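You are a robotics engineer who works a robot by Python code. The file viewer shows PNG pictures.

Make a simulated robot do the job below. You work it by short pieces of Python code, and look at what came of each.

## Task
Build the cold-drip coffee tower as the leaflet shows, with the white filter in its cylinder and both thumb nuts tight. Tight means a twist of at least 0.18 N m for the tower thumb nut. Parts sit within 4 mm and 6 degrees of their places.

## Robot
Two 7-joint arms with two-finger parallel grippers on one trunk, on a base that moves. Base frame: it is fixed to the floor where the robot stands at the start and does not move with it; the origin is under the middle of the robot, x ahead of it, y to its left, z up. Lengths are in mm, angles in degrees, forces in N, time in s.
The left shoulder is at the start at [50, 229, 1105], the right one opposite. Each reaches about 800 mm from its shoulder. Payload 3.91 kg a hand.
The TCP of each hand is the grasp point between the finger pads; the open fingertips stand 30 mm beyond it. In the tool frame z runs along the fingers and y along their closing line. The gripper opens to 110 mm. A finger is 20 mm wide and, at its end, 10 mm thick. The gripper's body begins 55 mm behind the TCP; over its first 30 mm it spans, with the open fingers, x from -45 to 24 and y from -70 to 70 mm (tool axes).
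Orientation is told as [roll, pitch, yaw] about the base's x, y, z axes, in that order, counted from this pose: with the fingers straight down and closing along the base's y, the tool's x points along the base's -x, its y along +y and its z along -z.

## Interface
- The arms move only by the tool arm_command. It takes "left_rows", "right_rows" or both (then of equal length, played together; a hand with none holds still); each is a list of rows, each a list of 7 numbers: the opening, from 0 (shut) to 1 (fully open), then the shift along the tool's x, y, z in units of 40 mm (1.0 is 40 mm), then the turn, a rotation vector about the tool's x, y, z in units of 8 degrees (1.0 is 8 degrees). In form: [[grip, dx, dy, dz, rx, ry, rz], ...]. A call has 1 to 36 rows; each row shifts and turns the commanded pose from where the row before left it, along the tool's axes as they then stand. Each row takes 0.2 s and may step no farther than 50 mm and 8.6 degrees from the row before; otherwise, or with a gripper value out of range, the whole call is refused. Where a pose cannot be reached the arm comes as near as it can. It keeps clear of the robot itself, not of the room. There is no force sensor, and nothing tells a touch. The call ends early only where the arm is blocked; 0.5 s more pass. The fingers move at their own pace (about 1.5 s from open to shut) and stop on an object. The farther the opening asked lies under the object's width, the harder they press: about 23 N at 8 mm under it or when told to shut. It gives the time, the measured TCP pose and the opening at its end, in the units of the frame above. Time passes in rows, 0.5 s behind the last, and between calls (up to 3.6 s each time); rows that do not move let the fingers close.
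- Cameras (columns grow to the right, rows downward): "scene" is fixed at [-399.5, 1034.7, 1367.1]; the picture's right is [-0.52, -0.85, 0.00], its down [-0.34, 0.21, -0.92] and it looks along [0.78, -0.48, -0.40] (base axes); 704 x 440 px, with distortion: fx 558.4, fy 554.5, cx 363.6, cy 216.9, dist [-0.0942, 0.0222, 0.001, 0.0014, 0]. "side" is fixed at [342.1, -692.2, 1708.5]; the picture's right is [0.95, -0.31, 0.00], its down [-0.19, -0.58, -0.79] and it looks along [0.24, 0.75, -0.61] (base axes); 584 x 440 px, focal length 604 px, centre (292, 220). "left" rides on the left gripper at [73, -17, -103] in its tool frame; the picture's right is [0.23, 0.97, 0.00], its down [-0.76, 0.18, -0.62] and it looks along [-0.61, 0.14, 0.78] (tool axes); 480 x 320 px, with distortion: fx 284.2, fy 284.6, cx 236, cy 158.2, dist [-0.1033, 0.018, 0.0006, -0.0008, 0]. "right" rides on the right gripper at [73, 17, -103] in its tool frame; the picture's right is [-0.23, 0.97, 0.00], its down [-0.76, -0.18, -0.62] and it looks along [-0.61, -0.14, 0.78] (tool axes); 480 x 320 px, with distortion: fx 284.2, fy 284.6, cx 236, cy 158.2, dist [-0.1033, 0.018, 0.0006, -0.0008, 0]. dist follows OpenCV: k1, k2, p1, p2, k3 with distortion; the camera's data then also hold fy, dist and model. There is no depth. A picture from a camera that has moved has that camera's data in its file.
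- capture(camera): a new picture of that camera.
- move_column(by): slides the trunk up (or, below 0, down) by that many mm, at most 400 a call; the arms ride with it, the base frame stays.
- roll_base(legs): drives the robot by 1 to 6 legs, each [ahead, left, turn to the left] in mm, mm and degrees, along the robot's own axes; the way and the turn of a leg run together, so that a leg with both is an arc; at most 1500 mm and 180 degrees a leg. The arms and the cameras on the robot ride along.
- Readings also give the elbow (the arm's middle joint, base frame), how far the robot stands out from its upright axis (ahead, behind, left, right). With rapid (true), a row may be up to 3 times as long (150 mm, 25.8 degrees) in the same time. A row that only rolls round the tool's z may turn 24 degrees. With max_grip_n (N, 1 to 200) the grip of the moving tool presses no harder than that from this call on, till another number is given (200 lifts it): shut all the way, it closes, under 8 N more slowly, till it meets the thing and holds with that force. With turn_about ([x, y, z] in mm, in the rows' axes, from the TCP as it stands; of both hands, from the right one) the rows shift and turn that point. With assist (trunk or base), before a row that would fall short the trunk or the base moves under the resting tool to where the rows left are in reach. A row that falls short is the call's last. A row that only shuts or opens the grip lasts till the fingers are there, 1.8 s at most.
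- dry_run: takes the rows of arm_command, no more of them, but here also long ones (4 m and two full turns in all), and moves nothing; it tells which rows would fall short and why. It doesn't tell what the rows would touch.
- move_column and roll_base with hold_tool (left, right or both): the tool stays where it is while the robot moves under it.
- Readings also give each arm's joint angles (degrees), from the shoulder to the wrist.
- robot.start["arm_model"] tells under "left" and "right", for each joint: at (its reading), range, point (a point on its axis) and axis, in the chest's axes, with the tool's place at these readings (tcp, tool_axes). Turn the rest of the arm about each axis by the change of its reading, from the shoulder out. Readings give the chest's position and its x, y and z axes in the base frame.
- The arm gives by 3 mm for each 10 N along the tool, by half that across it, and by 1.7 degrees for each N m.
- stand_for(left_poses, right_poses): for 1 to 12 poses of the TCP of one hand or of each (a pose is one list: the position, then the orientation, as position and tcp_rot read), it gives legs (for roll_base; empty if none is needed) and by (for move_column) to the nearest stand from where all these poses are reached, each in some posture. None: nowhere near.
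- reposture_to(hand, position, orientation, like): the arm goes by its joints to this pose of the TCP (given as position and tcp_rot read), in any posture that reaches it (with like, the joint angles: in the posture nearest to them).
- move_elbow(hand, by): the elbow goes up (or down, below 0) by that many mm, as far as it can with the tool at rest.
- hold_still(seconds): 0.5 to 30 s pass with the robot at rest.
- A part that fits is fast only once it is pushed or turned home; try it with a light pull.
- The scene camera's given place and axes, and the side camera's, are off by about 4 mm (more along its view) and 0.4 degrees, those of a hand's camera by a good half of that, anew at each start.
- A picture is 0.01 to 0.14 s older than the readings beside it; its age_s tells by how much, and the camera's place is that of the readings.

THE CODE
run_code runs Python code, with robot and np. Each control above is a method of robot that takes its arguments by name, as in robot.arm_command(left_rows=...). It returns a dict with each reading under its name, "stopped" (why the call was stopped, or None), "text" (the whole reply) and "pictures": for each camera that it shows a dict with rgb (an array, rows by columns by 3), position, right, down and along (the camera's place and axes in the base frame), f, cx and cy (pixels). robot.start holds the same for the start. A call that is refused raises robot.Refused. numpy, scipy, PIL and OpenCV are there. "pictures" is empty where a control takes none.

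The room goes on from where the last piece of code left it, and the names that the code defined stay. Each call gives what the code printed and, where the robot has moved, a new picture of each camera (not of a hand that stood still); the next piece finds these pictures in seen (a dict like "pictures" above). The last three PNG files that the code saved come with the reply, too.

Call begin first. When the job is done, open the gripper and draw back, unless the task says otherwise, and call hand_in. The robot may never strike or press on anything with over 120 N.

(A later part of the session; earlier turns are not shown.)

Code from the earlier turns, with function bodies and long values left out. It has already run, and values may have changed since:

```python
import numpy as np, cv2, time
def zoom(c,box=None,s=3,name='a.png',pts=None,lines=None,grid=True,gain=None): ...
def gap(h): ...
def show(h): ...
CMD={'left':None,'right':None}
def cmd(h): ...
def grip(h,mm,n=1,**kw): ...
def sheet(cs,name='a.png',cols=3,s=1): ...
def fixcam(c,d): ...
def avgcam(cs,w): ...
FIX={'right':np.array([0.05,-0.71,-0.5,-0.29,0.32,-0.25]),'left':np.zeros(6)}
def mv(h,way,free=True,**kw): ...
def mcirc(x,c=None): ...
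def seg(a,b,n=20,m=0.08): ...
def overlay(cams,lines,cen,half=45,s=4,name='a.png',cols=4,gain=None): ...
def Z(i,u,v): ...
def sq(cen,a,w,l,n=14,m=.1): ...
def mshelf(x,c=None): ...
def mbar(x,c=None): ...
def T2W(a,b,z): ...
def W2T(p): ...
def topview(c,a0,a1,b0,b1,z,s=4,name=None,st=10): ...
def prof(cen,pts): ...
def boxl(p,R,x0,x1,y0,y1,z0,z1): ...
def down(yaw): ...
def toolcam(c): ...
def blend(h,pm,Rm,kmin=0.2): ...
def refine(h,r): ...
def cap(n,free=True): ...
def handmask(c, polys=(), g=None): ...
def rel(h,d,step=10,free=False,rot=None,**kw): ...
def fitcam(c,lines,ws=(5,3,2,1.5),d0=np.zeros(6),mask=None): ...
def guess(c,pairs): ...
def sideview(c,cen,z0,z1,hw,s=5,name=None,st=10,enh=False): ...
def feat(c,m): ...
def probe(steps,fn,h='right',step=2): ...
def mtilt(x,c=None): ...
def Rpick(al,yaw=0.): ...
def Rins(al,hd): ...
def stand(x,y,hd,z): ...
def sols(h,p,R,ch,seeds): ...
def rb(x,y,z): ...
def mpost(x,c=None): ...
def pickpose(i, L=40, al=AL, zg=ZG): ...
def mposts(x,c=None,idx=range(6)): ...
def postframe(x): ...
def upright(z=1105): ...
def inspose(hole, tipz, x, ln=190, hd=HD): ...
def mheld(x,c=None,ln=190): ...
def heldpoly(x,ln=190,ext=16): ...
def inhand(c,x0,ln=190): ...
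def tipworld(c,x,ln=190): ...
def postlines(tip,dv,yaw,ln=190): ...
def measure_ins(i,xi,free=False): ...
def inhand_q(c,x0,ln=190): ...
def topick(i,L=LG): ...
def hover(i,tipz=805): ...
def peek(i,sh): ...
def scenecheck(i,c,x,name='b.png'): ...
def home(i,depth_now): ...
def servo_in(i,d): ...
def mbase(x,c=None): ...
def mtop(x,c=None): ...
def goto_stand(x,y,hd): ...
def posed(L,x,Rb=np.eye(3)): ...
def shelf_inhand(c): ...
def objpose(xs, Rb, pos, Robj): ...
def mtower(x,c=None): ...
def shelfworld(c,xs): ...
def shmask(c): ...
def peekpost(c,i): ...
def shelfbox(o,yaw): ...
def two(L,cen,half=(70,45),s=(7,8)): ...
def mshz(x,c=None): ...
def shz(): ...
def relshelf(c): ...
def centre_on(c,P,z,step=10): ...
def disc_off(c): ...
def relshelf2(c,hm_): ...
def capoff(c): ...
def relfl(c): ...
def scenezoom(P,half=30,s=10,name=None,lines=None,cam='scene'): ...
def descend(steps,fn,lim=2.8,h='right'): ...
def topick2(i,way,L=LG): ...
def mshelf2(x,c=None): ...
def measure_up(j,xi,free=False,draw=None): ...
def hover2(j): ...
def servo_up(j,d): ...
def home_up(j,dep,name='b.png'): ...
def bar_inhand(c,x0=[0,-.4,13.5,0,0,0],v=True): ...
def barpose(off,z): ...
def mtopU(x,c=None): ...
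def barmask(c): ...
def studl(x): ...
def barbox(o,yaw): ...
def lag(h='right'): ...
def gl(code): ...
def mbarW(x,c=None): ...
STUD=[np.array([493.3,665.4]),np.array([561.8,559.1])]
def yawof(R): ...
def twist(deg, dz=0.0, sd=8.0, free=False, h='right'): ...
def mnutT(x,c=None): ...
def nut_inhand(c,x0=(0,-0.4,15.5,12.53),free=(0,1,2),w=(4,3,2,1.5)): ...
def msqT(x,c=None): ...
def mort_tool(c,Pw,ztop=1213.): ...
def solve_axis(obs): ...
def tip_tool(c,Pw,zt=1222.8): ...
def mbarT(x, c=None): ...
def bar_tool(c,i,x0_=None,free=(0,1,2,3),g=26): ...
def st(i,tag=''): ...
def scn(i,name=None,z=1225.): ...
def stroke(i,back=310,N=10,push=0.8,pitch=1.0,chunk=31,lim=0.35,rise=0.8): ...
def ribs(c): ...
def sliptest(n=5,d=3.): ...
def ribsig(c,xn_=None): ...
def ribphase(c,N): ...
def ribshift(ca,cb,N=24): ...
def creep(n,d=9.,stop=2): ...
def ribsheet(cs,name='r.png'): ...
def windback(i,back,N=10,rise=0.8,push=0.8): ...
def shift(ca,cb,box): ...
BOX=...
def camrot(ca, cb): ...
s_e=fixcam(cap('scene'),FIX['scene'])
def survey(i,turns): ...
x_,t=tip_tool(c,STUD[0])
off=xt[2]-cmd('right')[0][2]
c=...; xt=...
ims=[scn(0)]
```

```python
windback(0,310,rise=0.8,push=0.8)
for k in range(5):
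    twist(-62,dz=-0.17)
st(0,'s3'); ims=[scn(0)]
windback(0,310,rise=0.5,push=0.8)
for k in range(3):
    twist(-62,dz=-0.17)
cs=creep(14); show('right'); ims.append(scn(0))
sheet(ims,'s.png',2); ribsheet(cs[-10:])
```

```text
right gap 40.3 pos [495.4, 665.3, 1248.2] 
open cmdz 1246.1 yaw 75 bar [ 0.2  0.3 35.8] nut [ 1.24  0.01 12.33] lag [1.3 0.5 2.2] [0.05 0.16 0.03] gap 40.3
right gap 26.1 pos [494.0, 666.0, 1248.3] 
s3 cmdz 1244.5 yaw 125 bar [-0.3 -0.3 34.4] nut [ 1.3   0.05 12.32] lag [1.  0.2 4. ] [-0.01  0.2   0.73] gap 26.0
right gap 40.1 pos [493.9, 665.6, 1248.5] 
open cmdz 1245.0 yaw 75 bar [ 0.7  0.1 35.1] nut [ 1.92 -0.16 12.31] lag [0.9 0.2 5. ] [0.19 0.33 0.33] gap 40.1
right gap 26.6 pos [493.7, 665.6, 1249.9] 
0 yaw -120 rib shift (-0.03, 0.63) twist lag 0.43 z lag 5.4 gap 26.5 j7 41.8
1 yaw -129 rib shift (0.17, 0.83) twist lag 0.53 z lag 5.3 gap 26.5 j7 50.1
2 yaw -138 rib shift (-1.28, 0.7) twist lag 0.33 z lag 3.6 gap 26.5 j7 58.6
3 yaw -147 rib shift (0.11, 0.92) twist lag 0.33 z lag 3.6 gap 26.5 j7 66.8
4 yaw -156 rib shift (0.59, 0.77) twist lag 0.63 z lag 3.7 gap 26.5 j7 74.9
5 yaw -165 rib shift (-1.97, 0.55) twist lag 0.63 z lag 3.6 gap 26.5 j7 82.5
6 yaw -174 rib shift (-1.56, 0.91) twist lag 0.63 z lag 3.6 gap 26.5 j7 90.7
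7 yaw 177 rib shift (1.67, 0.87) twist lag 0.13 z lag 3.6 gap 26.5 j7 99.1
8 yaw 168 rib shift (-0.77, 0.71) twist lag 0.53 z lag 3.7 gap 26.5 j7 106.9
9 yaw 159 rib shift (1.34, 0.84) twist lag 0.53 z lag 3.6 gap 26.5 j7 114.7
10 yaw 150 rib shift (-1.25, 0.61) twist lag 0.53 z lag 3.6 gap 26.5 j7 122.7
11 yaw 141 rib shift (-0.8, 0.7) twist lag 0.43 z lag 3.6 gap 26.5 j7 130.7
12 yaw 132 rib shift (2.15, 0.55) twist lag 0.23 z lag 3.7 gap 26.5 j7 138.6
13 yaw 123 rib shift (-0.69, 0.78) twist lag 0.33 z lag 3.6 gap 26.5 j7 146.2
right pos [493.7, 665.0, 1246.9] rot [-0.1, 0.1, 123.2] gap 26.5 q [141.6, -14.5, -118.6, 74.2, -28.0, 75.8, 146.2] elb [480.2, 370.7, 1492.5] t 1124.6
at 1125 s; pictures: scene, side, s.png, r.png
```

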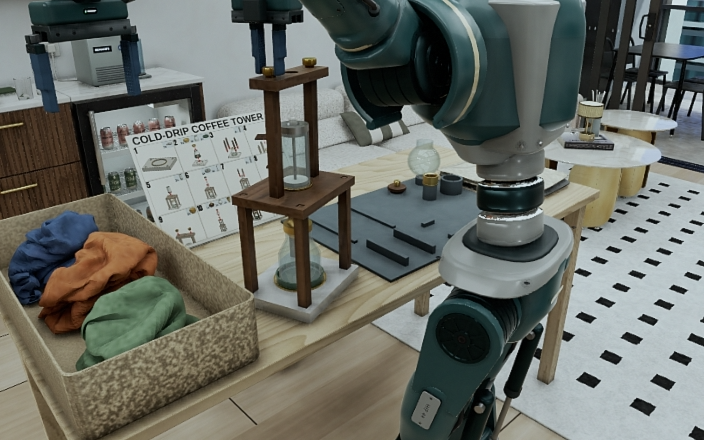

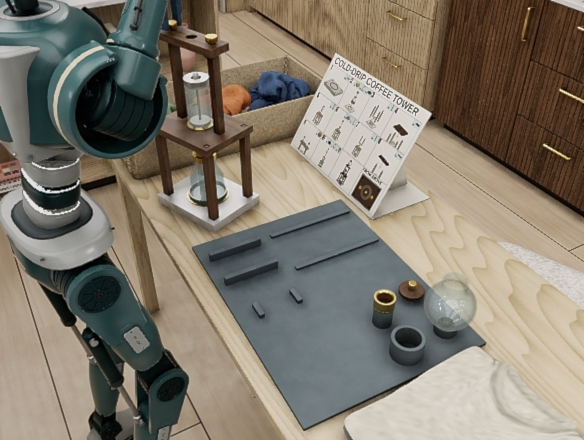

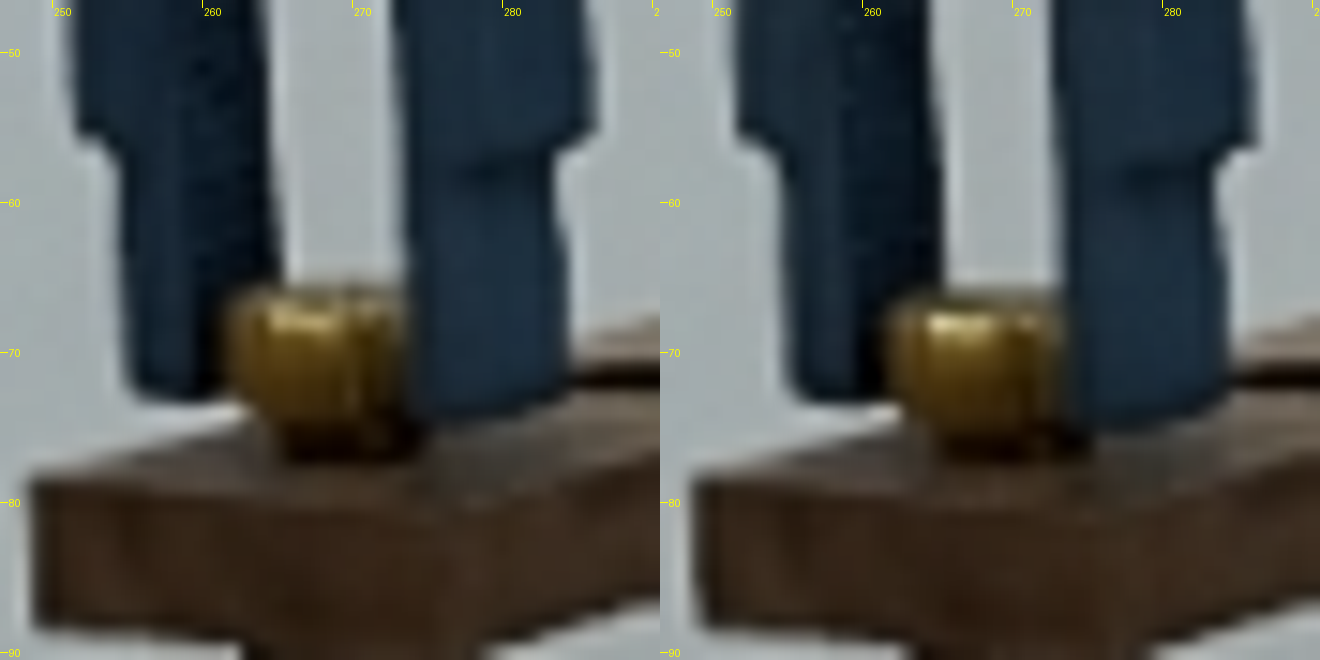

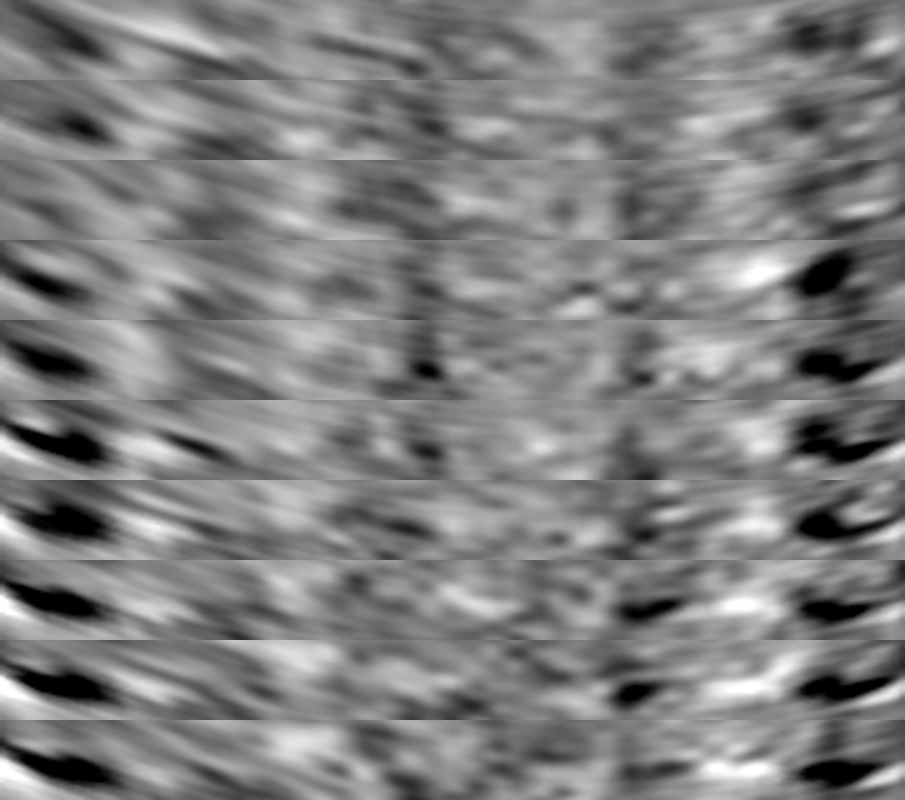

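```python
windback(0,310,rise=-1.2,push=0.6)
cs=creep(34); show('right')
s_f=fixcam(cap('scene'),FIX['scene'])
BOX['barR']=(312,60,332,82); BOX['postR']=(298,88,320,115)
print({k:shift(s_e,s_f,b) for k,b in BOX.items()})
scn(0,'s.png'); ribsheet(cs[-10:])
```

```text
right gap 40.3 pos [493.0, 665.8, 1247.4] 
open cmdz 1242.1 yaw 73 bar [-0.   0.3 33.7] nut [ 0.8  -0.11 12.38] lag [ 1.9 -0.8  3.7] [0.24 0.1  0.23] gap 40.3
right gap 26.2 pos [494.7, 664.6, 1245.8] 
0 yaw 64 rib shift (0.11, 0.89) twist lag -0.07 z lag 4.7 gap 26.2 j7 -133.6
1 yaw 55 rib shift (0.49, 0.75) twist lag 0.23 z lag 4.6 gap 26.2 j7 -125.1
2 yaw 46 rib shift (-0.55, 0.84) twist lag -0.07 z lag 4.7 gap 26.2 j7 -116.1
3 yaw 37 rib shift (-0.17, 0.74) twist lag 0.33 z lag 4.7 gap 26.2 j7 -107.6
4 yaw 28 rib shift (0.49, 0.89) twist lag 0.03 z lag 4.7 gap 26.2 j7 -98.6
5 yaw 19 rib shift (0.25, 0.94) twist lag 0.23 z lag 4.6 gap 26.2 j7 -90.2
6 yaw 10 rib shift (-0.15, 0.92) twist lag 0.13 z lag 4.6 gap 26.2 j7 -81.4
7 yaw 1 rib shift (-1.02, 0.87) twist lag -0.17 z lag 5.5 gap 26.2 j7 -72.5
8 yaw -8 rib shift (1.07, 0.86) twist lag -0.07 z lag 5.5 gap 26.2 j7 -63.8
9 yaw -17 rib shift (0.12, 0.88) twist lag 0.13 z lag 5.5 gap 26.2 j7 -55.3
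10 yaw -26 rib shift (-1.78, 0.87) twist lag 0.13 z lag 5.5 gap 26.2 j7 -46.6
11 yaw -35 rib shift (0.77, 0.87) twist lag 0.23 z lag 5.5 gap 26.2 j7 -37.9
12 yaw -44 rib shift (-0.03, 0.91) twist lag -0.07 z lag 5.5 gap 26.2 j7 -28.9
13 yaw -53 rib shift (0.07, 0.92) twist lag 0.13 z lag 5.5 gap 26.2 j7 -20.4
14 yaw -62 rib shift (0.39, 0.98) twist lag 0.13 z lag 5.1 gap 26.2 j7 -11.9
15 yaw -71 rib shift (-0.29, 0.95) twist lag 0.23 z lag 5.1 gap 26.2 j7 -3.4
16 yaw -80 rib shift (-0.53, 0.93) twist lag 0.23 z lag 5.0 gap 26.2 j7 5.2
17 yaw -89 rib shift (0.62, 0.89) twist lag 0.03 z lag 5.8 gap 26.2 j7 13.6
18 yaw -98 rib shift (-0.63, 0.97) twist lag 0.23 z lag 5.9 gap 26.2 j7 22.0
19 yaw -107 rib shift (0.3, 0.96) twist lag 0.33 z lag 5.9 gap 26.2 j7 30.3
20 yaw -116 rib shift (-1.8, 0.81) twist lag 0.13 z lag 5.9 gap 26.4 j7 39.2
21 yaw -125 rib shift (-4.81, 0.87) twist lag 0.23 z lag 5.8 gap 26.4 j7 47.3
22 yaw -134 rib shift (0.03, 0.56) twist lag 0.23 z lag 5.9 gap 26.2 j7 55.1
23 yaw -143 rib shift (0.21, 0.88) twist lag 0.23 z lag 5.9 gap 26.2 j7 63.4
24 yaw -152 rib shift (-1.35, 0.83) twist lag 0.13 z lag 5.9 gap 26.2 j7 71.7
25 yaw -161 rib shift (-3.13, 0.75) twist lag 0.23 z lag 5.9 gap 26.7 j7 80.0
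26 yaw -170 rib shift (-4.2, 0.68) twist lag 0.43 z lag 6.2 gap 26.9 j7 87.8
27 yaw -179 rib shift (2.37, 0.25) twist lag 0.23 z lag 6.0 gap 26.2 j7 96.1
28 yaw 172 rib shift (-5.04, 0.77) twist lag 0.13 z lag 6.0 gap 26.0 j7 104.2
29 yaw 163 rib shift (-0.23, 0.79) twist lag 0.13 z lag 5.1 gap 26.0 j7 112.2
30 yaw 154 rib shift (-2.7, 0.87) twist lag 0.33 z lag 5.2 gap 26.2 j7 120.0
31 yaw 145 rib shift (6.48, 0.71) twist lag 0.13 z lag 5.2 gap 26.2 j7 128.1
32 yaw 136 rib shift (-8.4, 0.87) twist lag 0.23 z lag 4.8 gap 26.4 j7 135.8
right pos [495.4, 665.1, 1245.5] rot [-0.3, 0.1, 136.1] gap 26.4 q [139.0, -13.1, -115.7, 74.6, -32.2, 76.8, 135.8] elb [491.4, 368.9, 1483.3] t 1168.9
{'barL': array([ 0.58, -0.25]), 'postL': array([0.53, 0.42]), 'shelfL': array([ 0.11, -0.14]), 'shelfR': array([0.17, 0.02]), 'shelfF': array([-0.05, -0.07]), 'baseF': array([-0.05,  0.02]), 'baseR': array([-0.01, -0.01]), 'barR': array([0.81, 0.31]), 'postR': array([0.67, 0.41])}
at 1169 s; pictures: scene, right, side, s.png, r.png
```

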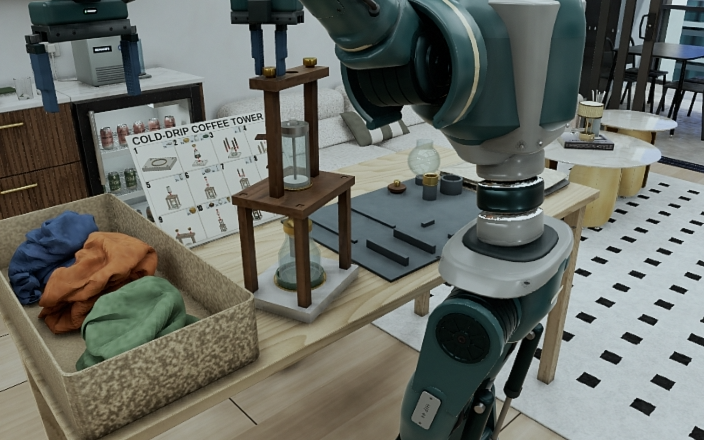

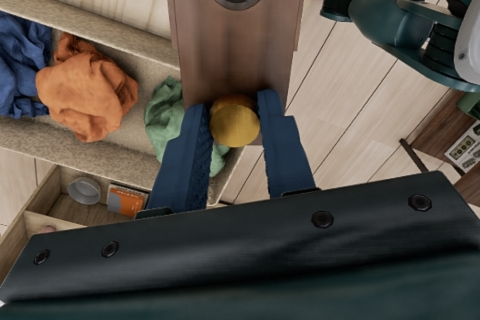

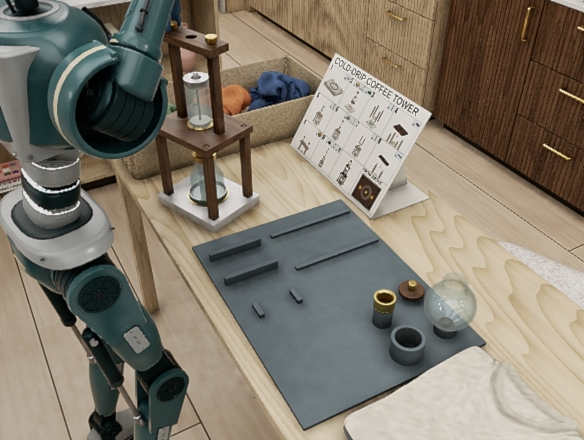

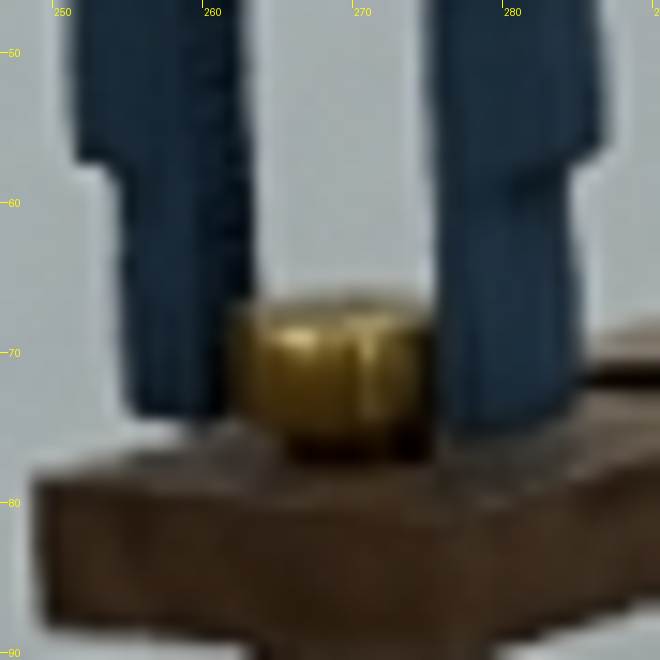

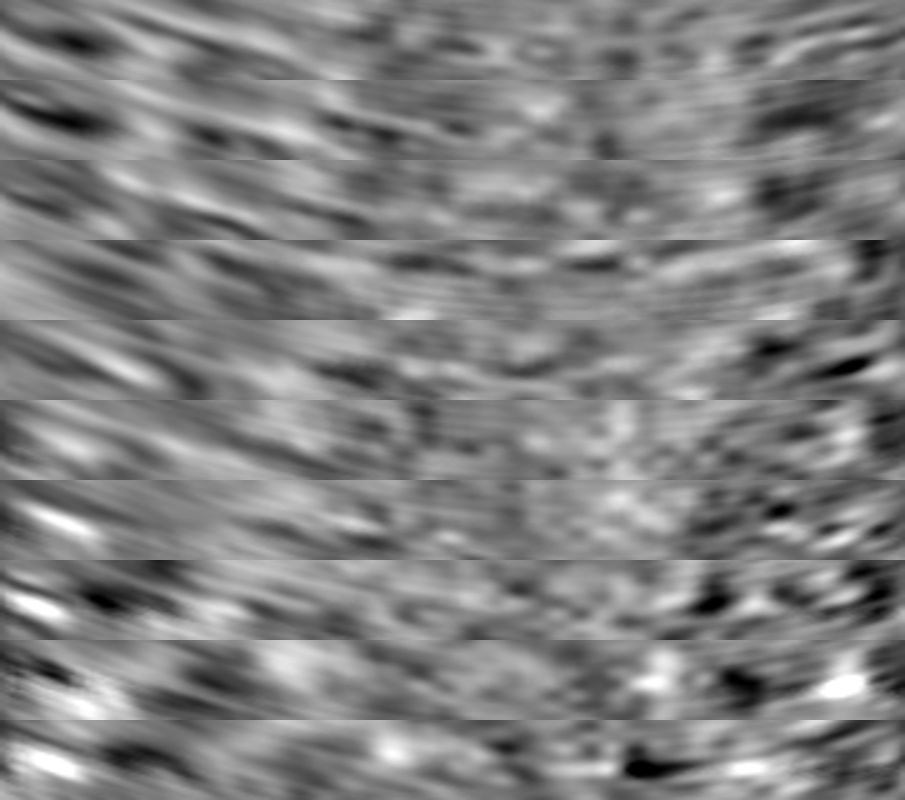

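```python
def release_measure():
    ca_=cap('right',free=False); sa=fixcam(cap('scene'),FIX['scene'])
    grip('right',40)
    cb_=cap('right',free=False); sb=fixcam(cap('scene'),FIX['scene'])
    r_=camrot(ca_,cb_); print('spring-back',r_,'=> %.2f N m'%(-r_[0][2]/1.7))
    print(' loaded ',{k:shift(s_e,sa,b).tolist() for k,b in BOX.items()})
    print(' free   ',{k:shift(s_e,sb,b).tolist() for k,b in BOX.items()})
    return ca_,cb_
ca_,cb_=release_measure()
twist(150); c,xt,l=st(0,'open')
# control: grip and release with no twist
grip('right',16,max_grip_n=15)
ca_,cb_=release_measure()
zoom(cb_,None,2,'r.png')
```

```text
right gap 40.6 pos [495.5, 665.2, 1245.5] 
spring-back (array([-0.04,  0.04, -0.36]), 88, 0.09) => 0.21 N m
 loaded  {'barL': [0.58, -0.25], 'postL': [0.52, 0.4], 'shelfL': [0.11, -0.14], 'shelfR': [0.2, 0.01], 'shelfF': [-0.05, -0.09], 'baseF': [-0.06, 0.01], 'baseR': [-0.01, -0.01], 'barR': [0.82, 0.33], 'postR': [0.67, 0.38]}
 free    {'barL': [0.21, -0.12], 'postL': [0.17, 0.11], 'shelfL': [0.02, -0.05], 'shelfR': [0.08, -0.0], 'shelfF': [-0.02, -0.08], 'baseF': [-0.04, 0.0], 'baseR': [-0.03, 0.01], 'barR': [0.09, 0.3], 'postR': [0.17, -0.5]}
open cmdz 1240.7 yaw -74 bar [ 1.7  0.1 30.9] nut [ 1.34 -0.23 12.43] lag [ 1.6 -0.6  3.7] [ 0.11 -0.04  0.23] gap 40.6
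right gap 26.0 pos [494.6, 666.6, 1246.0] 
right gap 40.0 pos [494.4, 666.7, 1245.9] 
spring-back (array([0.  , 0.01, 0.03]), 122, 0.02) => -0.02 N m
 loaded  {'barL': [0.14, -0.08], 'postL': [0.15, 0.17], 'shelfL': [0.01, -0.05], 'shelfR': [0.04, -0.02], 'shelfF': [-0.04, -0.08], 'baseF': [-0.06, -0.01], 'baseR': [-0.01, -0.03], 'barR': [0.08, 0.27], 'postR': [0.11, -0.53]}
 free    {'barL': [0.12, -0.09], 'postL': [0.13, 0.12], 'shelfL': [0.02, -0.06], 'shelfR': [0.05, 0.0], 'shelfF': [-0.03, -0.05], 'baseF': [-0.06, -0.02], 'baseR': [-0.01, -0.0], 'barR': [0.06, 0.29], 'postR': [0.11, -0.52]}
at 1180 s; pictures: scene, right, side, r.png
```

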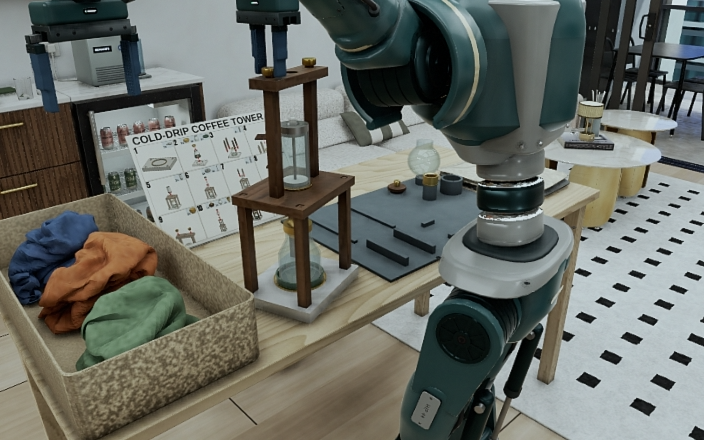

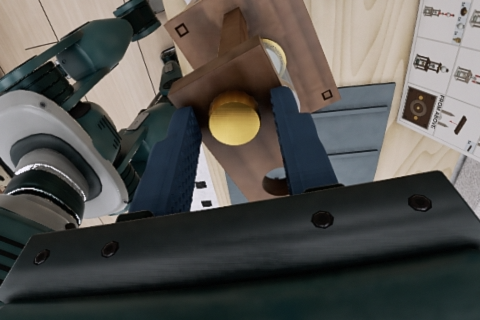

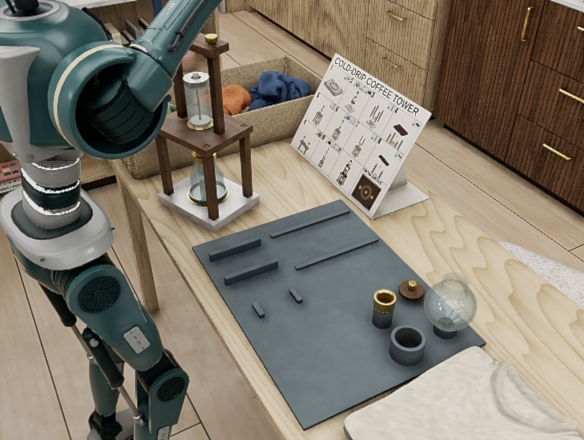

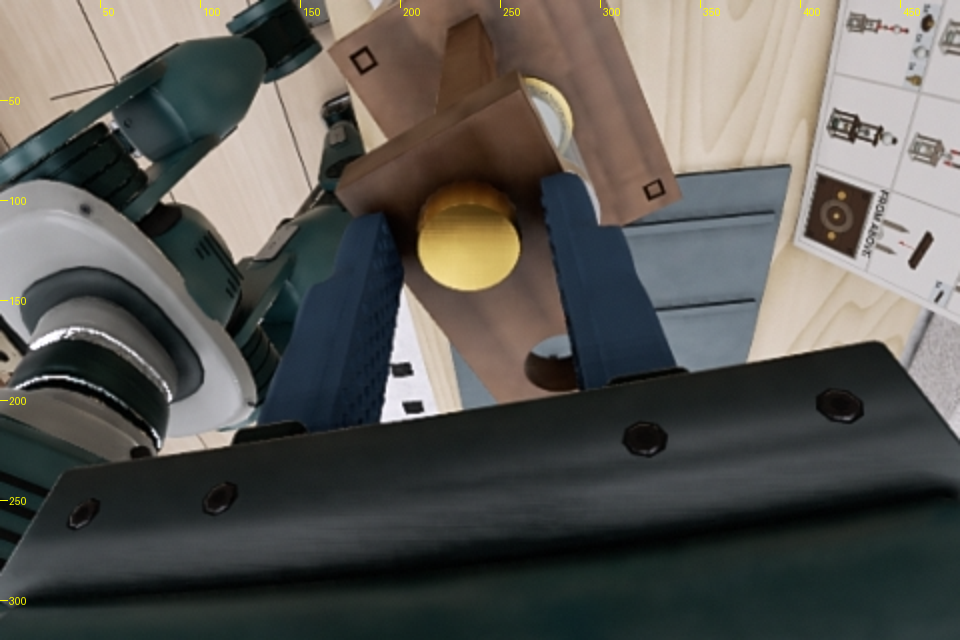

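```python
rel('right',[0,0,1.0],step=2,quiet=True)
grip('right',16,max_grip_n=18)
rel('right',[0,0,-0.6],step=2,quiet=True)
cs=[cap('right',free=False)]
for k in range(7):
    twist(-5); cs.append(cap('right',free=False)); sa=fixcam(cap('scene'),FIX['scene'])
    sh={k_:shift(s_e,sa,BOX[k_]).tolist() for k_ in ('barL','barR','shelfL','shelfR','baseF','baseR')}
    print(k,ribshift(cs[-2],cs[-1],20),gap('right'),lag()[1][2],sh)
    if abs(sh['baseF'][0])>0.5: break
ca_,cb_=release_measure()
ribsheet(cs)
```

```text
right gap 26.0 pos [493.6, 664.7, 1247.4] 
0 (0.31, 0.98) 26.0 0.63 {'barL': [0.03, -0.0], 'barR': [0.59, 0.29], 'shelfL': [0.0, -0.06], 'shelfR': [0.22, 0.1], 'baseF': [-0.15, 0.07], 'baseR': [-0.01, -0.01]}
1 (-1.11, 0.97) 26.0 0.53 {'barL': [-0.4, -0.0], 'barR': [0.81, 0.3], 'shelfL': [-0.12, -0.03], 'shelfR': [0.48, 0.22], 'baseF': [-0.15, 0.11], 'baseR': [0.01, -0.01]}
2 (-0.5, 0.5) 26.2 0.33 {'barL': [-0.37, -0.05], 'barR': [1.13, 0.28], 'shelfL': [0.02, -0.1], 'shelfR': [0.76, 0.21], 'baseF': [-0.14, 0.12], 'baseR': [0.02, -0.02]}
3 (-7.16, 0.97) 25.8 0.43 {'barL': [-0.26, -0.14], 'barR': [1.28, 0.25], 'shelfL': [0.15, -0.22], 'shelfR': [0.93, 0.16], 'baseF': [-0.17, 0.14], 'baseR': [0.04, 0.01]}
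4 (-4.09, 0.91) 26.2 0.23 {'barL': [0.11, -0.16], 'barR': [1.59, 0.2], 'shelfL': [0.34, -0.28], 'shelfR': [1.04, 0.14], 'baseF': [-0.14, 0.14], 'baseR': [0.03, 0.02]}
5 (-1.52, 0.91) 26.1 0.63 {'barL': [-0.17, -0.1], 'barR': [1.66, 0.24], 'shelfL': [0.22, -0.24], 'shelfR': [1.15, 0.23], 'baseF': [-0.16, 0.12], 'baseR': [0.01, -0.02]}
6 (1.25, 0.83) 26.4 0.53 {'barL': [0.07, -0.09], 'barR': [2.2, 0.22], 'shelfL': [0.45, -0.33], 'shelfR': [1.48, 0.25], 'baseF': [-0.15, 0.13], 'baseR': [0.05, 0.0]}
right gap 40.2 pos [493.6, 666.4, 1246.1] 
spring-back (array([-0.14,  0.11, -0.47]), 73, 0.09) => 0.28 N m
 loaded  {'barL': [0.09, -0.08], 'postL': [0.09, 0.36], 'shelfL': [0.46, -0.34], 'shelfR': [1.49, 0.27], 'shelfF': [-0.2, -0.03], 'baseF': [-0.13, 0.15], 'baseR': [0.04, -0.02], 'barR': [2.19, 0.24], 'postR': [1.89, -0.64]}
 free    {'barL': [0.2, -0.06], 'postL': [0.11, 0.16], 'shelfL': [0.05, -0.04], 'shelfR': [-0.0, 0.0], 'shelfF': [-0.04, -0.07], 'baseF': [-0.14, 0.12], 'baseR': [-0.03, 0.0], 'barR': [-0.15, 0.27], 'postR': [-0.06, 0.29]}
at 1187 s; pictures: scene, right, side, r.png
```

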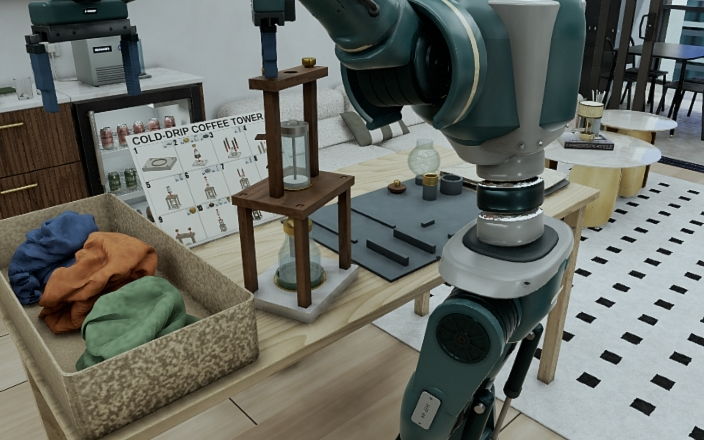

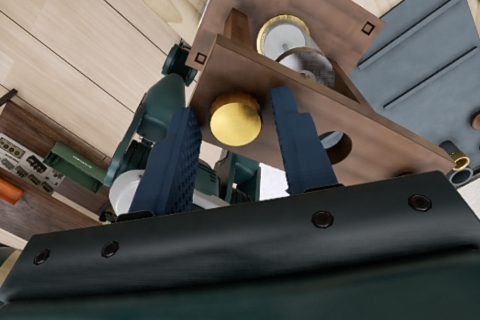

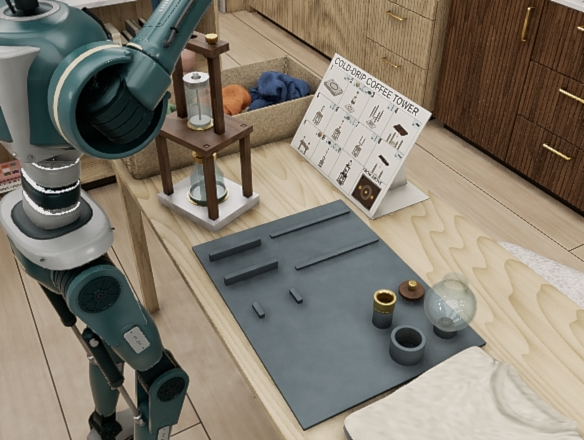

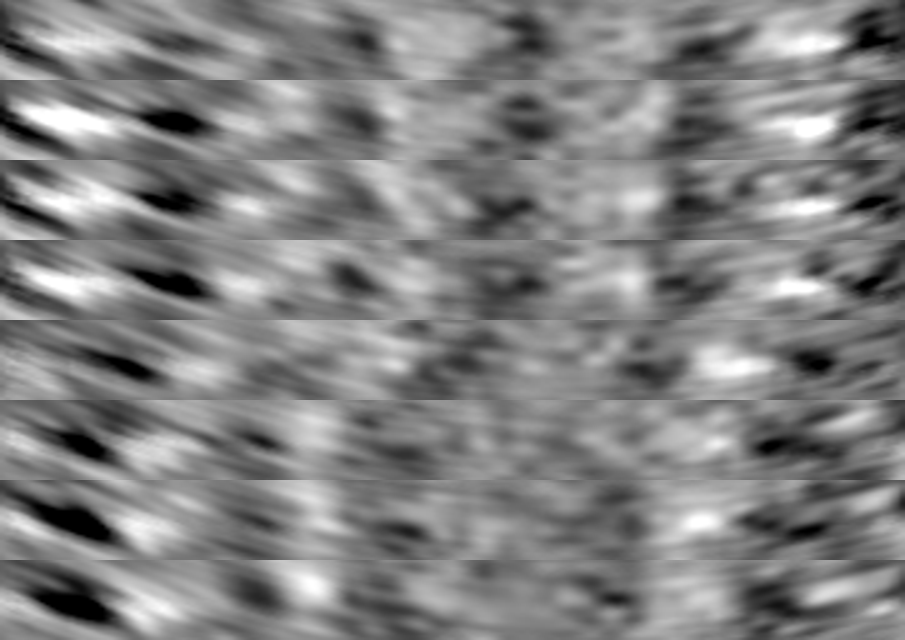

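```python
CMD['right']=None
rel('right',[0,0,40],step=10,free=True,quiet=True)
p,R=cmd('right'); print(p,yawof(R))
mv('right',[(np.array([*((STUD[0]+STUD[1])/2),1288.]),down(-60),15),(np.array([*STUD[1],1288.]),down(-10),15)],quiet=True)
mv('right',[(np.array([*STUD[1],1268.]),down(-10),10)],quiet=True)
c=cap('right'); t=nut_inhand(c,x0=(0,0,38,12.5)); t2=nut_inhand(c,x0=(0,0,cmd('right')[0][2]-1230.3,12.5),free=(0,1,3)); print(t,t2,cmd('right')[0],bar_tool(c,1,g=40)); show('right')
zoom(toolcam(c),(150,30,330,170),5,'r.png',lines=mnutT(t))
```

```text
[ 493.55  666.55 1285.8 ] -108.84999994288411
[ 0.07  1.65 38.24 12.5 ] [ 0.33  1.71 37.74 12.46] [ 562.55  556.74 1268.04] [  -0.72    1.22   56.31 -132.93]
right pos [562.1, 556.0, 1268.0] rot [0.1, 0.1, -9.9] gap 40.2 q [113.8, 13.8, -83.3, 91.7, -66.1, 100.9, -65.2] elb [619.9, 263.9, 1390.1] t 1192.0
at 1192 s; pictures: scene, right, side, r.png
```

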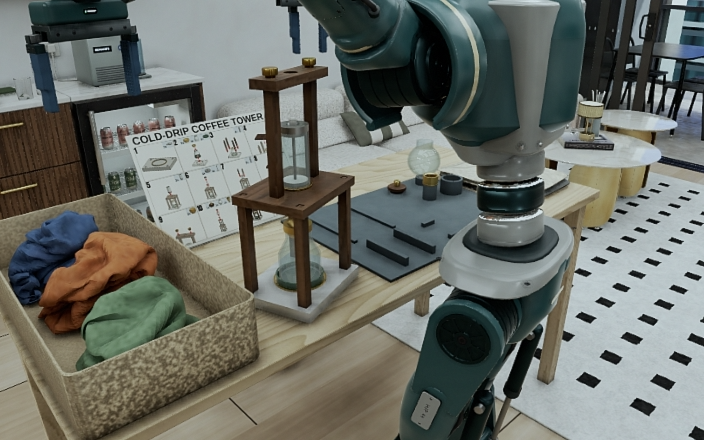

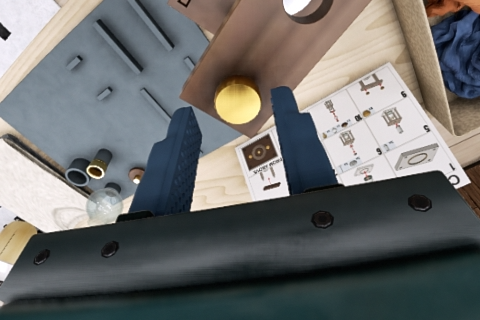

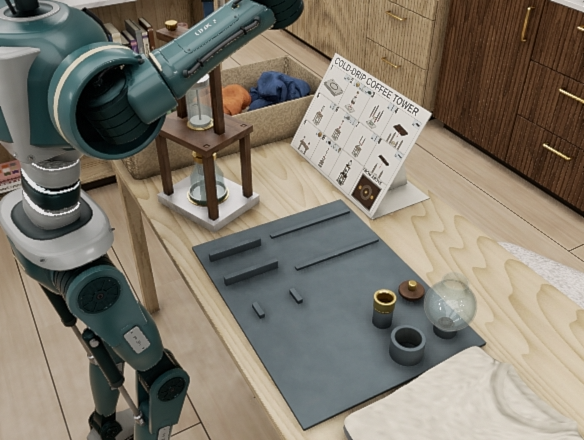

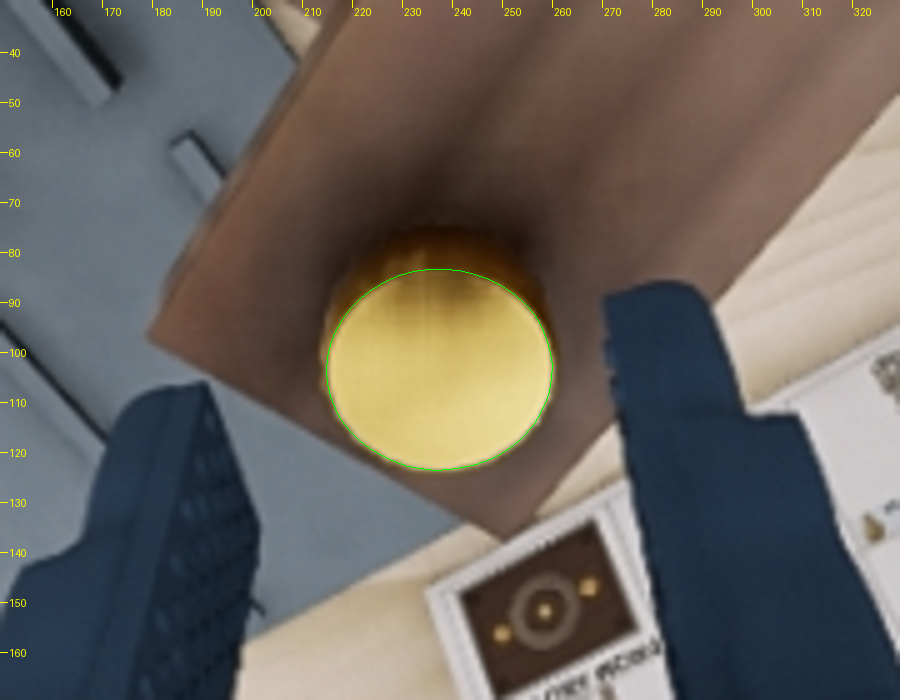

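```python
p,R=cmd('right'); d=R@np.array([t[0]-0.15,t[1]+0.45,0])
rel('right',[d[0],d[1],-22.2],step=6,quiet=True)
c=cap('right',free=False); t=nut_inhand(c,x0=(0,0,16,12.5)); print(t,nut_inhand(c,free=(0,1,3)),bar_tool(c,1,g=40))
p,R=cmd('right'); t=nut_inhand(c,x0=(0,0,16,12.5),free=(0,1,3)); d=R@np.array([t[0]-0.1,t[1]+0.3,0]); print(d)
if np.linalg.norm(d)>0.5: rel('right',d,step=3,quiet=True)
twist(-60); c=cap('right',free=False); print(nut_inhand(c,x0=(0,0,16,12.5),free=(0,1,3)))
grip('right',16,max_grip_n=18)
rel('right',[0,0,-0.6],step=2,quiet=True)
cs=[cap('right',free=False)]
for k in range(7):
    twist(-5); cs.append(cap('right',free=False)); sa=fixcam(cap('scene'),FIX['scene'])
    sh={k_:shift(s_e,sa,BOX[k_]).tolist() for k_ in ('barL','shelfL','shelfR','baseF','baseR')}
    print(k,ribshift(cs[-2],cs[-1],20),gap('right'),lag()[1][2],sh)
    if abs(sh['baseF'][0])>0.6 or abs(sh['barL'][0])>3.2: break
ca_,cb_=release_measure()
ribsheet(cs)
```

```text
[ 0.3  -2.09 16.73 12.5 ] [ 1.06 -1.89 15.5  12.37] [  -0.04   -2.6    34.08 -132.81]
[-0.93 -1.53 -0.  ]
[ 0.51  0.42 16.   12.44]
right gap 26.2 pos [562.5, 558.3, 1245.8] 
0 (-0.37, 0.95) 26.2 0.48 {'barL': [0.06, -0.19], 'shelfL': [-0.01, -0.07], 'shelfR': [0.06, 0.01], 'baseF': [-0.09, -0.03], 'baseR': [-0.02, 0.02]}
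1 (-0.06, 0.94) 26.2 0.18 {'barL': [-0.09, -0.26], 'shelfL': [-0.15, -0.15], 'shelfR': [0.05, 0.05], 'baseF': [-0.1, -0.02], 'baseR': [-0.02, 0.02]}
2 (-2.64, 0.89) 26.2 -0.22 {'barL': [0.02, -0.33], 'shelfL': [-0.01, -0.29], 'shelfR': [0.25, 0.03], 'baseF': [-0.11, -0.02], 'baseR': [-0.01, 0.06]}
3 (-3.85, 0.94) 26.0 0.18 {'barL': [-0.02, -0.39], 'shelfL': [-0.07, -0.35], 'shelfR': [0.16, -0.02], 'baseF': [-0.12, -0.03], 'baseR': [-0.0, 0.02]}
4 (0.44, 0.96) 26.0 0.08 {'barL': [-0.28, -0.46], 'shelfL': [-0.19, -0.47], 'shelfR': [0.26, 0.01], 'baseF': [-0.17, -0.08], 'baseR': [0.0, 0.03]}
5 (-0.4, 0.97) 26.0 0.18 {'barL': [-0.99, -0.63], 'shelfL': [-0.63, -0.66], 'shelfR': [0.29, 0.1], 'baseF': [-0.22, -0.06], 'baseR': [0.0, 0.06]}
6 (-0.75, 0.97) 26.0 0.18 {'barL': [-1.38, -0.72], 'shelfL': [-0.86, -0.9], 'shelfR': [0.31, 0.13], 'baseF': [-0.26, -0.04], 'baseR': [-0.02, 0.06]}
right gap 40.0 pos [562.0, 556.9, 1246.7] 
spring-back (array([-0.01, -0.03, -0.41]), 44, 0.08) => 0.24 N m
 loaded  {'barL': [-1.4, -0.73], 'postL': [-1.43, 0.05], 'shelfL': [-0.85, -0.9], 'shelfR': [0.32, 0.13], 'shelfF': [-1.67, -0.67], 'baseF': [-0.25, -0.05], 'baseR': [-0.0, 0.04], 'barR': [1.0, 0.02], 'postR': [0.75, 0.29]}
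 free    {'barL': [0.16, -0.23], 'postL': [0.1, 0.2], 'shelfL': [0.02, -0.06], 'shelfR': [-0.03, -0.04], 'shelfF': [-0.04, -0.03], 'baseF': [-0.07, -0.03], 'baseR': [-0.0, 0.03], 'barR': [-0.17, 0.2], 'postR': [-0.06, 0.47]}
at 1203 s; pictures: scene, right, side, r.png
```

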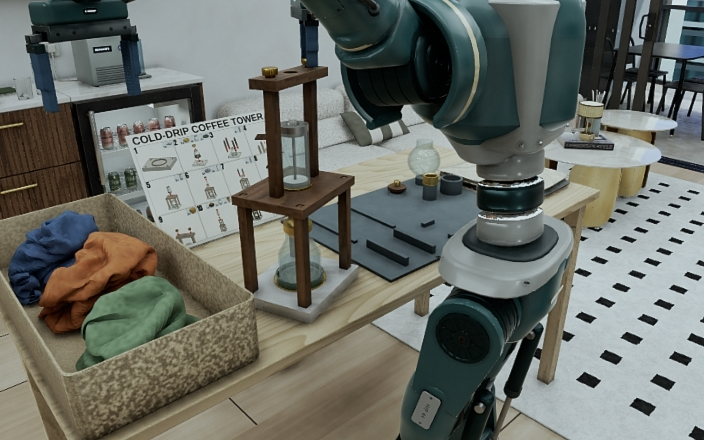

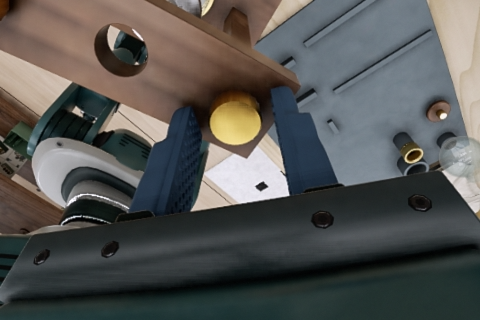

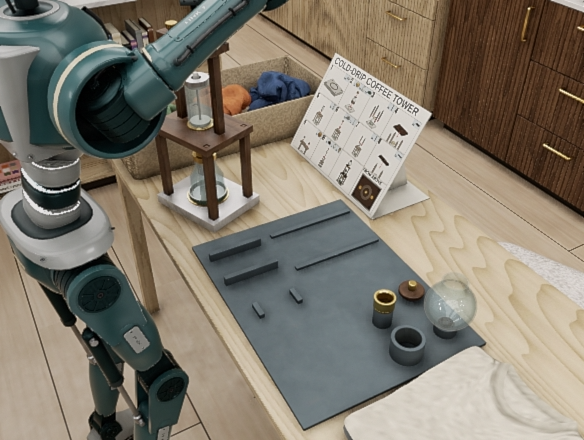

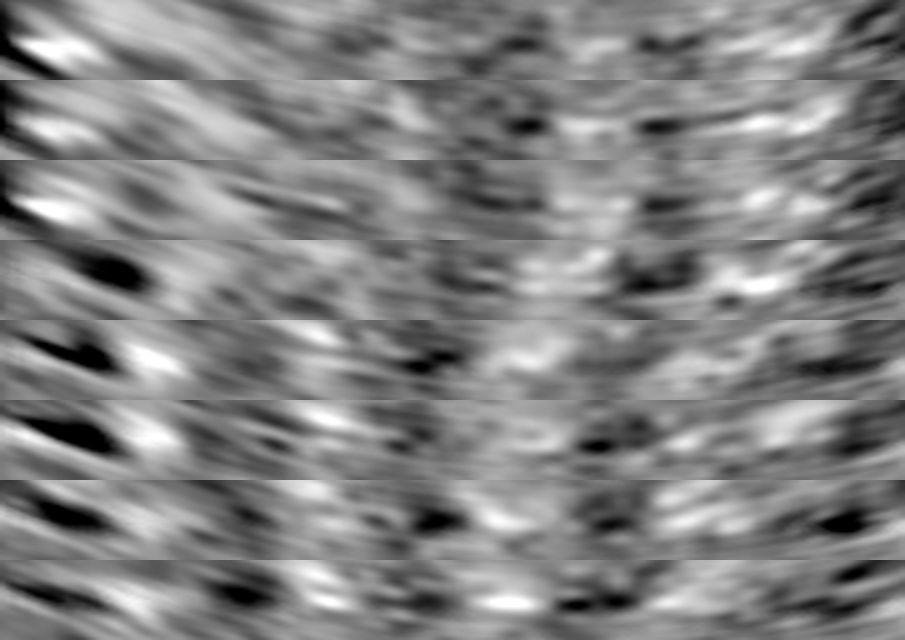

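```python
def nudge(deg,N=23,back=None):
    if back: twist(back)
    grip('right',16,max_grip_n=N)
    c0=cap('right',free=False)
    twist(-deg,sd=2.5)
    c1=cap('right',free=False); print('nudge',deg,'rib shift',ribshift(c0,c1,20),'gap',gap('right'))
    return release_measure()
for k in range(2):
    ca_,cb_=nudge(7,N=22,back=7 if k else 0)
```

```text
right gap 25.9 pos [562.2, 556.7, 1246.6] 
nudge 7 rib shift (-2.23, 0.92) gap 25.9
right gap 40.1 pos [562.3, 559.0, 1245.3] 
spring-back (array([ 0.04,  0.01, -0.51]), 48, 0.11) => 0.30 N m
 loaded  {'barL': [-2.62, -0.67], 'postL': [-2.65, 0.24], 'shelfL': [-1.99, -0.74], 'shelfR': [-0.47, 0.28], 'shelfF': [-2.45, -0.81], 'baseF': [-0.4, 0.02], 'baseR': [-0.0, 0.04], 'barR': [0.02, 0.08], 'postR': [-0.16, 0.66]}
 free    {'barL': [0.19, -0.2], 'postL': [0.1, 0.17], 'shelfL': [0.03, -0.03], 'shelfR': [-0.03, -0.01], 'shelfF': [-0.07, -0.07], 'baseF': [-0.19, 0.09], 'baseR': [-0.01, 0.02], 'barR': [0.1, 0.14], 'postR': [0.02, -0.02]}
right gap 25.9 pos [562.1, 557.1, 1244.2] 
nudge 7 rib shift (-2.14, 0.93) gap 26.0
right gap 39.9 pos [561.9, 557.0, 1244.5] 
spring-back (array([-0.05, -0.02, -1.09]), 48, 0.15) => 0.64 N m
 loaded  {'barL': [-2.42, -0.74], 'postL': [-2.44, -0.05], 'shelfL': [-1.79, -0.8], 'shelfR': [-0.35, 0.21], 'shelfF': [-2.38, -0.83], 'baseF': [-0.35, -0.06], 'baseR': [-0.0, 0.04], 'barR': [0.15, 0.07], 'postR': [-0.05, 0.22]}
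 free    {'barL': [0.28, -0.18], 'postL': [0.16, 0.2], 'shelfL': [-0.04, -0.03], 'shelfR': [-0.03, -0.01], 'shelfF': [-0.09, -0.06], 'baseF': [-0.19, -0.04], 'baseR': [-0.03, 0.0], 'barR': [0.1, 0.16], 'postR': [-0.01, 0.01]}
at 1209 s; pictures: scene, right, side
```

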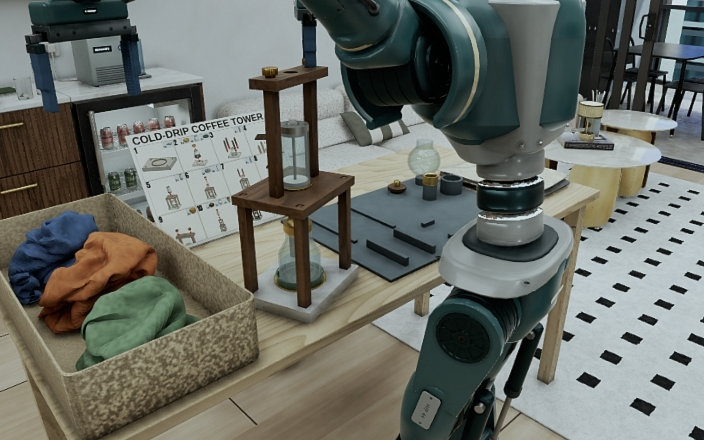

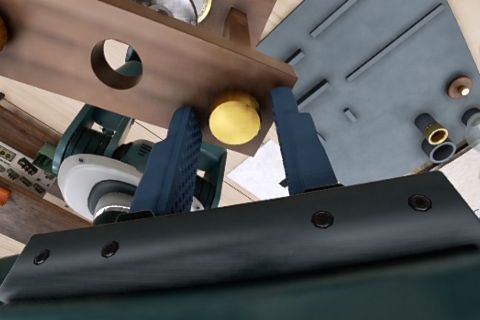

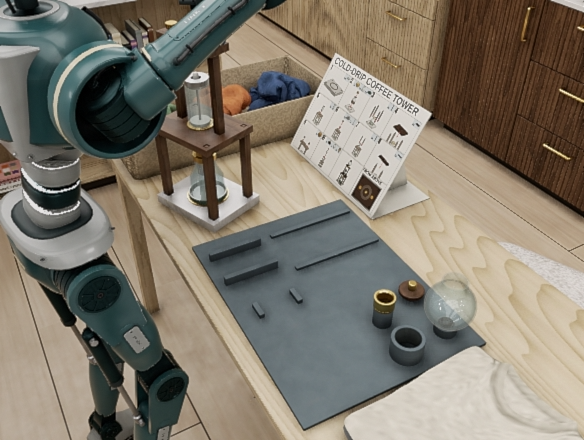

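```python
def ctrl(deg):
    twist(deg,sd=2.5); a=cap('right',free=False); robot.hold_still(seconds=1.0); b=cap('right',free=False)
    print('free turn',deg,'age',a.get('age_s'),b.get('age_s'),'settle',camrot(a,b)); return b
c_0=cap('right',free=False)
c_1=ctrl(7); print('  true turn',camrot(c_0,c_1))
c_2=ctrl(-7); print('  true turn',camrot(c_1,c_2),' vs start',camrot(c_0,c_2))
def nudge2(deg,N=22):
    c0=cap('right',free=False)
    grip('right',16,max_grip_n=N); robot.hold_still(seconds=0.5)
    c1=cap('right',free=False)
    twist(-deg,sd=2.5); c2a=cap('right',free=False); robot.hold_still(seconds=1.0)
    c2=cap('right',free=False); sa=fixcam(cap('scene'),FIX['scene'])
    grip('right',40); robot.hold_still(seconds=0.5)
    c3=cap('right',free=False)
    print('nudge',deg,'| grip',camrot(c0,c1)[0][2],'| settle',camrot(c2a,c2)[0][2],'| turned',camrot(c1,c2)[0][2],'| spring',camrot(c2,c3)[0],'| total',camrot(c0,c3)[0][2],'| ribs',ribshift(c1,c2,20),{k:shift(s_e,sa,BOX[k]).tolist() for k in('barL','barR','shelfF')})
for d in (0.5,1,2,4): nudge2(d)
```

```text
free turn 7 age 0.103 0.102 settle (array([0.01, 0.03, 0.6 ]), 49, 0.11)
  true turn (array([0.5 , 0.12, 6.1 ]), 36, 2.06)
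free turn -7 age 0.101 0.1 settle (array([ 0.01, -0.02, -0.78]), 39, 0.11)
  true turn (array([ 3.21,  1.  , -3.18]), 35, 4.1)  vs start (array([-0.  , -0.04,  0.01]), 45, 0.05)
right gap 26.2 pos [562.0, 557.0, 1244.0] 
right gap 40.1 pos [562.1, 557.1, 1244.0] 
nudge 0.5 | grip -0.001 | settle -0.299 | turned -0.358 | spring [ 0.    0.   -0.01] | total -0.364 | ribs (-0.02, 0.98) {'barL': [0.05, -0.19], 'barR': [0.16, 0.19], 'shelfF': [-0.12, -0.09]}
right gap 26.1 pos [562.2, 557.0, 1244.0] 
right gap 39.9 pos [564.1, 557.5, 1245.0] 
nudge 1 | grip 0.015 | settle -0.108 | turned -0.767 | spring [-0.26 -0.41 -0.52] | total -1.274 | ribs (-0.31, 0.97) {'barL': [-0.57, -0.24], 'barR': [-0.16, 0.12], 'shelfF': [-0.39, -0.17]}
right gap 26.1 pos [564.1, 557.4, 1245.1] 
right gap 40.0 pos [564.0, 557.3, 1245.1] 
nudge 2 | grip 0.027 | settle -0.398 | turned -1.597 | spring [-0.01  0.   -0.01] | total -1.587 | ribs (0.04, 0.98) {'barL': [-1.01, -0.42], 'barR': [0.04, 0.1], 'shelfF': [-1.0, -0.4]}
right gap 26.0 pos [564.1, 557.3, 1245.2] 
right gap 39.8 pos [563.1, 556.9, 1245.3] 
nudge 4 | grip 0.01 | settle -0.403 | turned -3.836 | spring [-0.  0. -0.] | total -3.833 | ribs (0.52, 0.91) {'barL': [-1.77, -0.72], 'barR': [0.55, 0.01], 'shelfF': [-1.98, -0.78]}
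at 1228 s; pictures: scene, right, side
```

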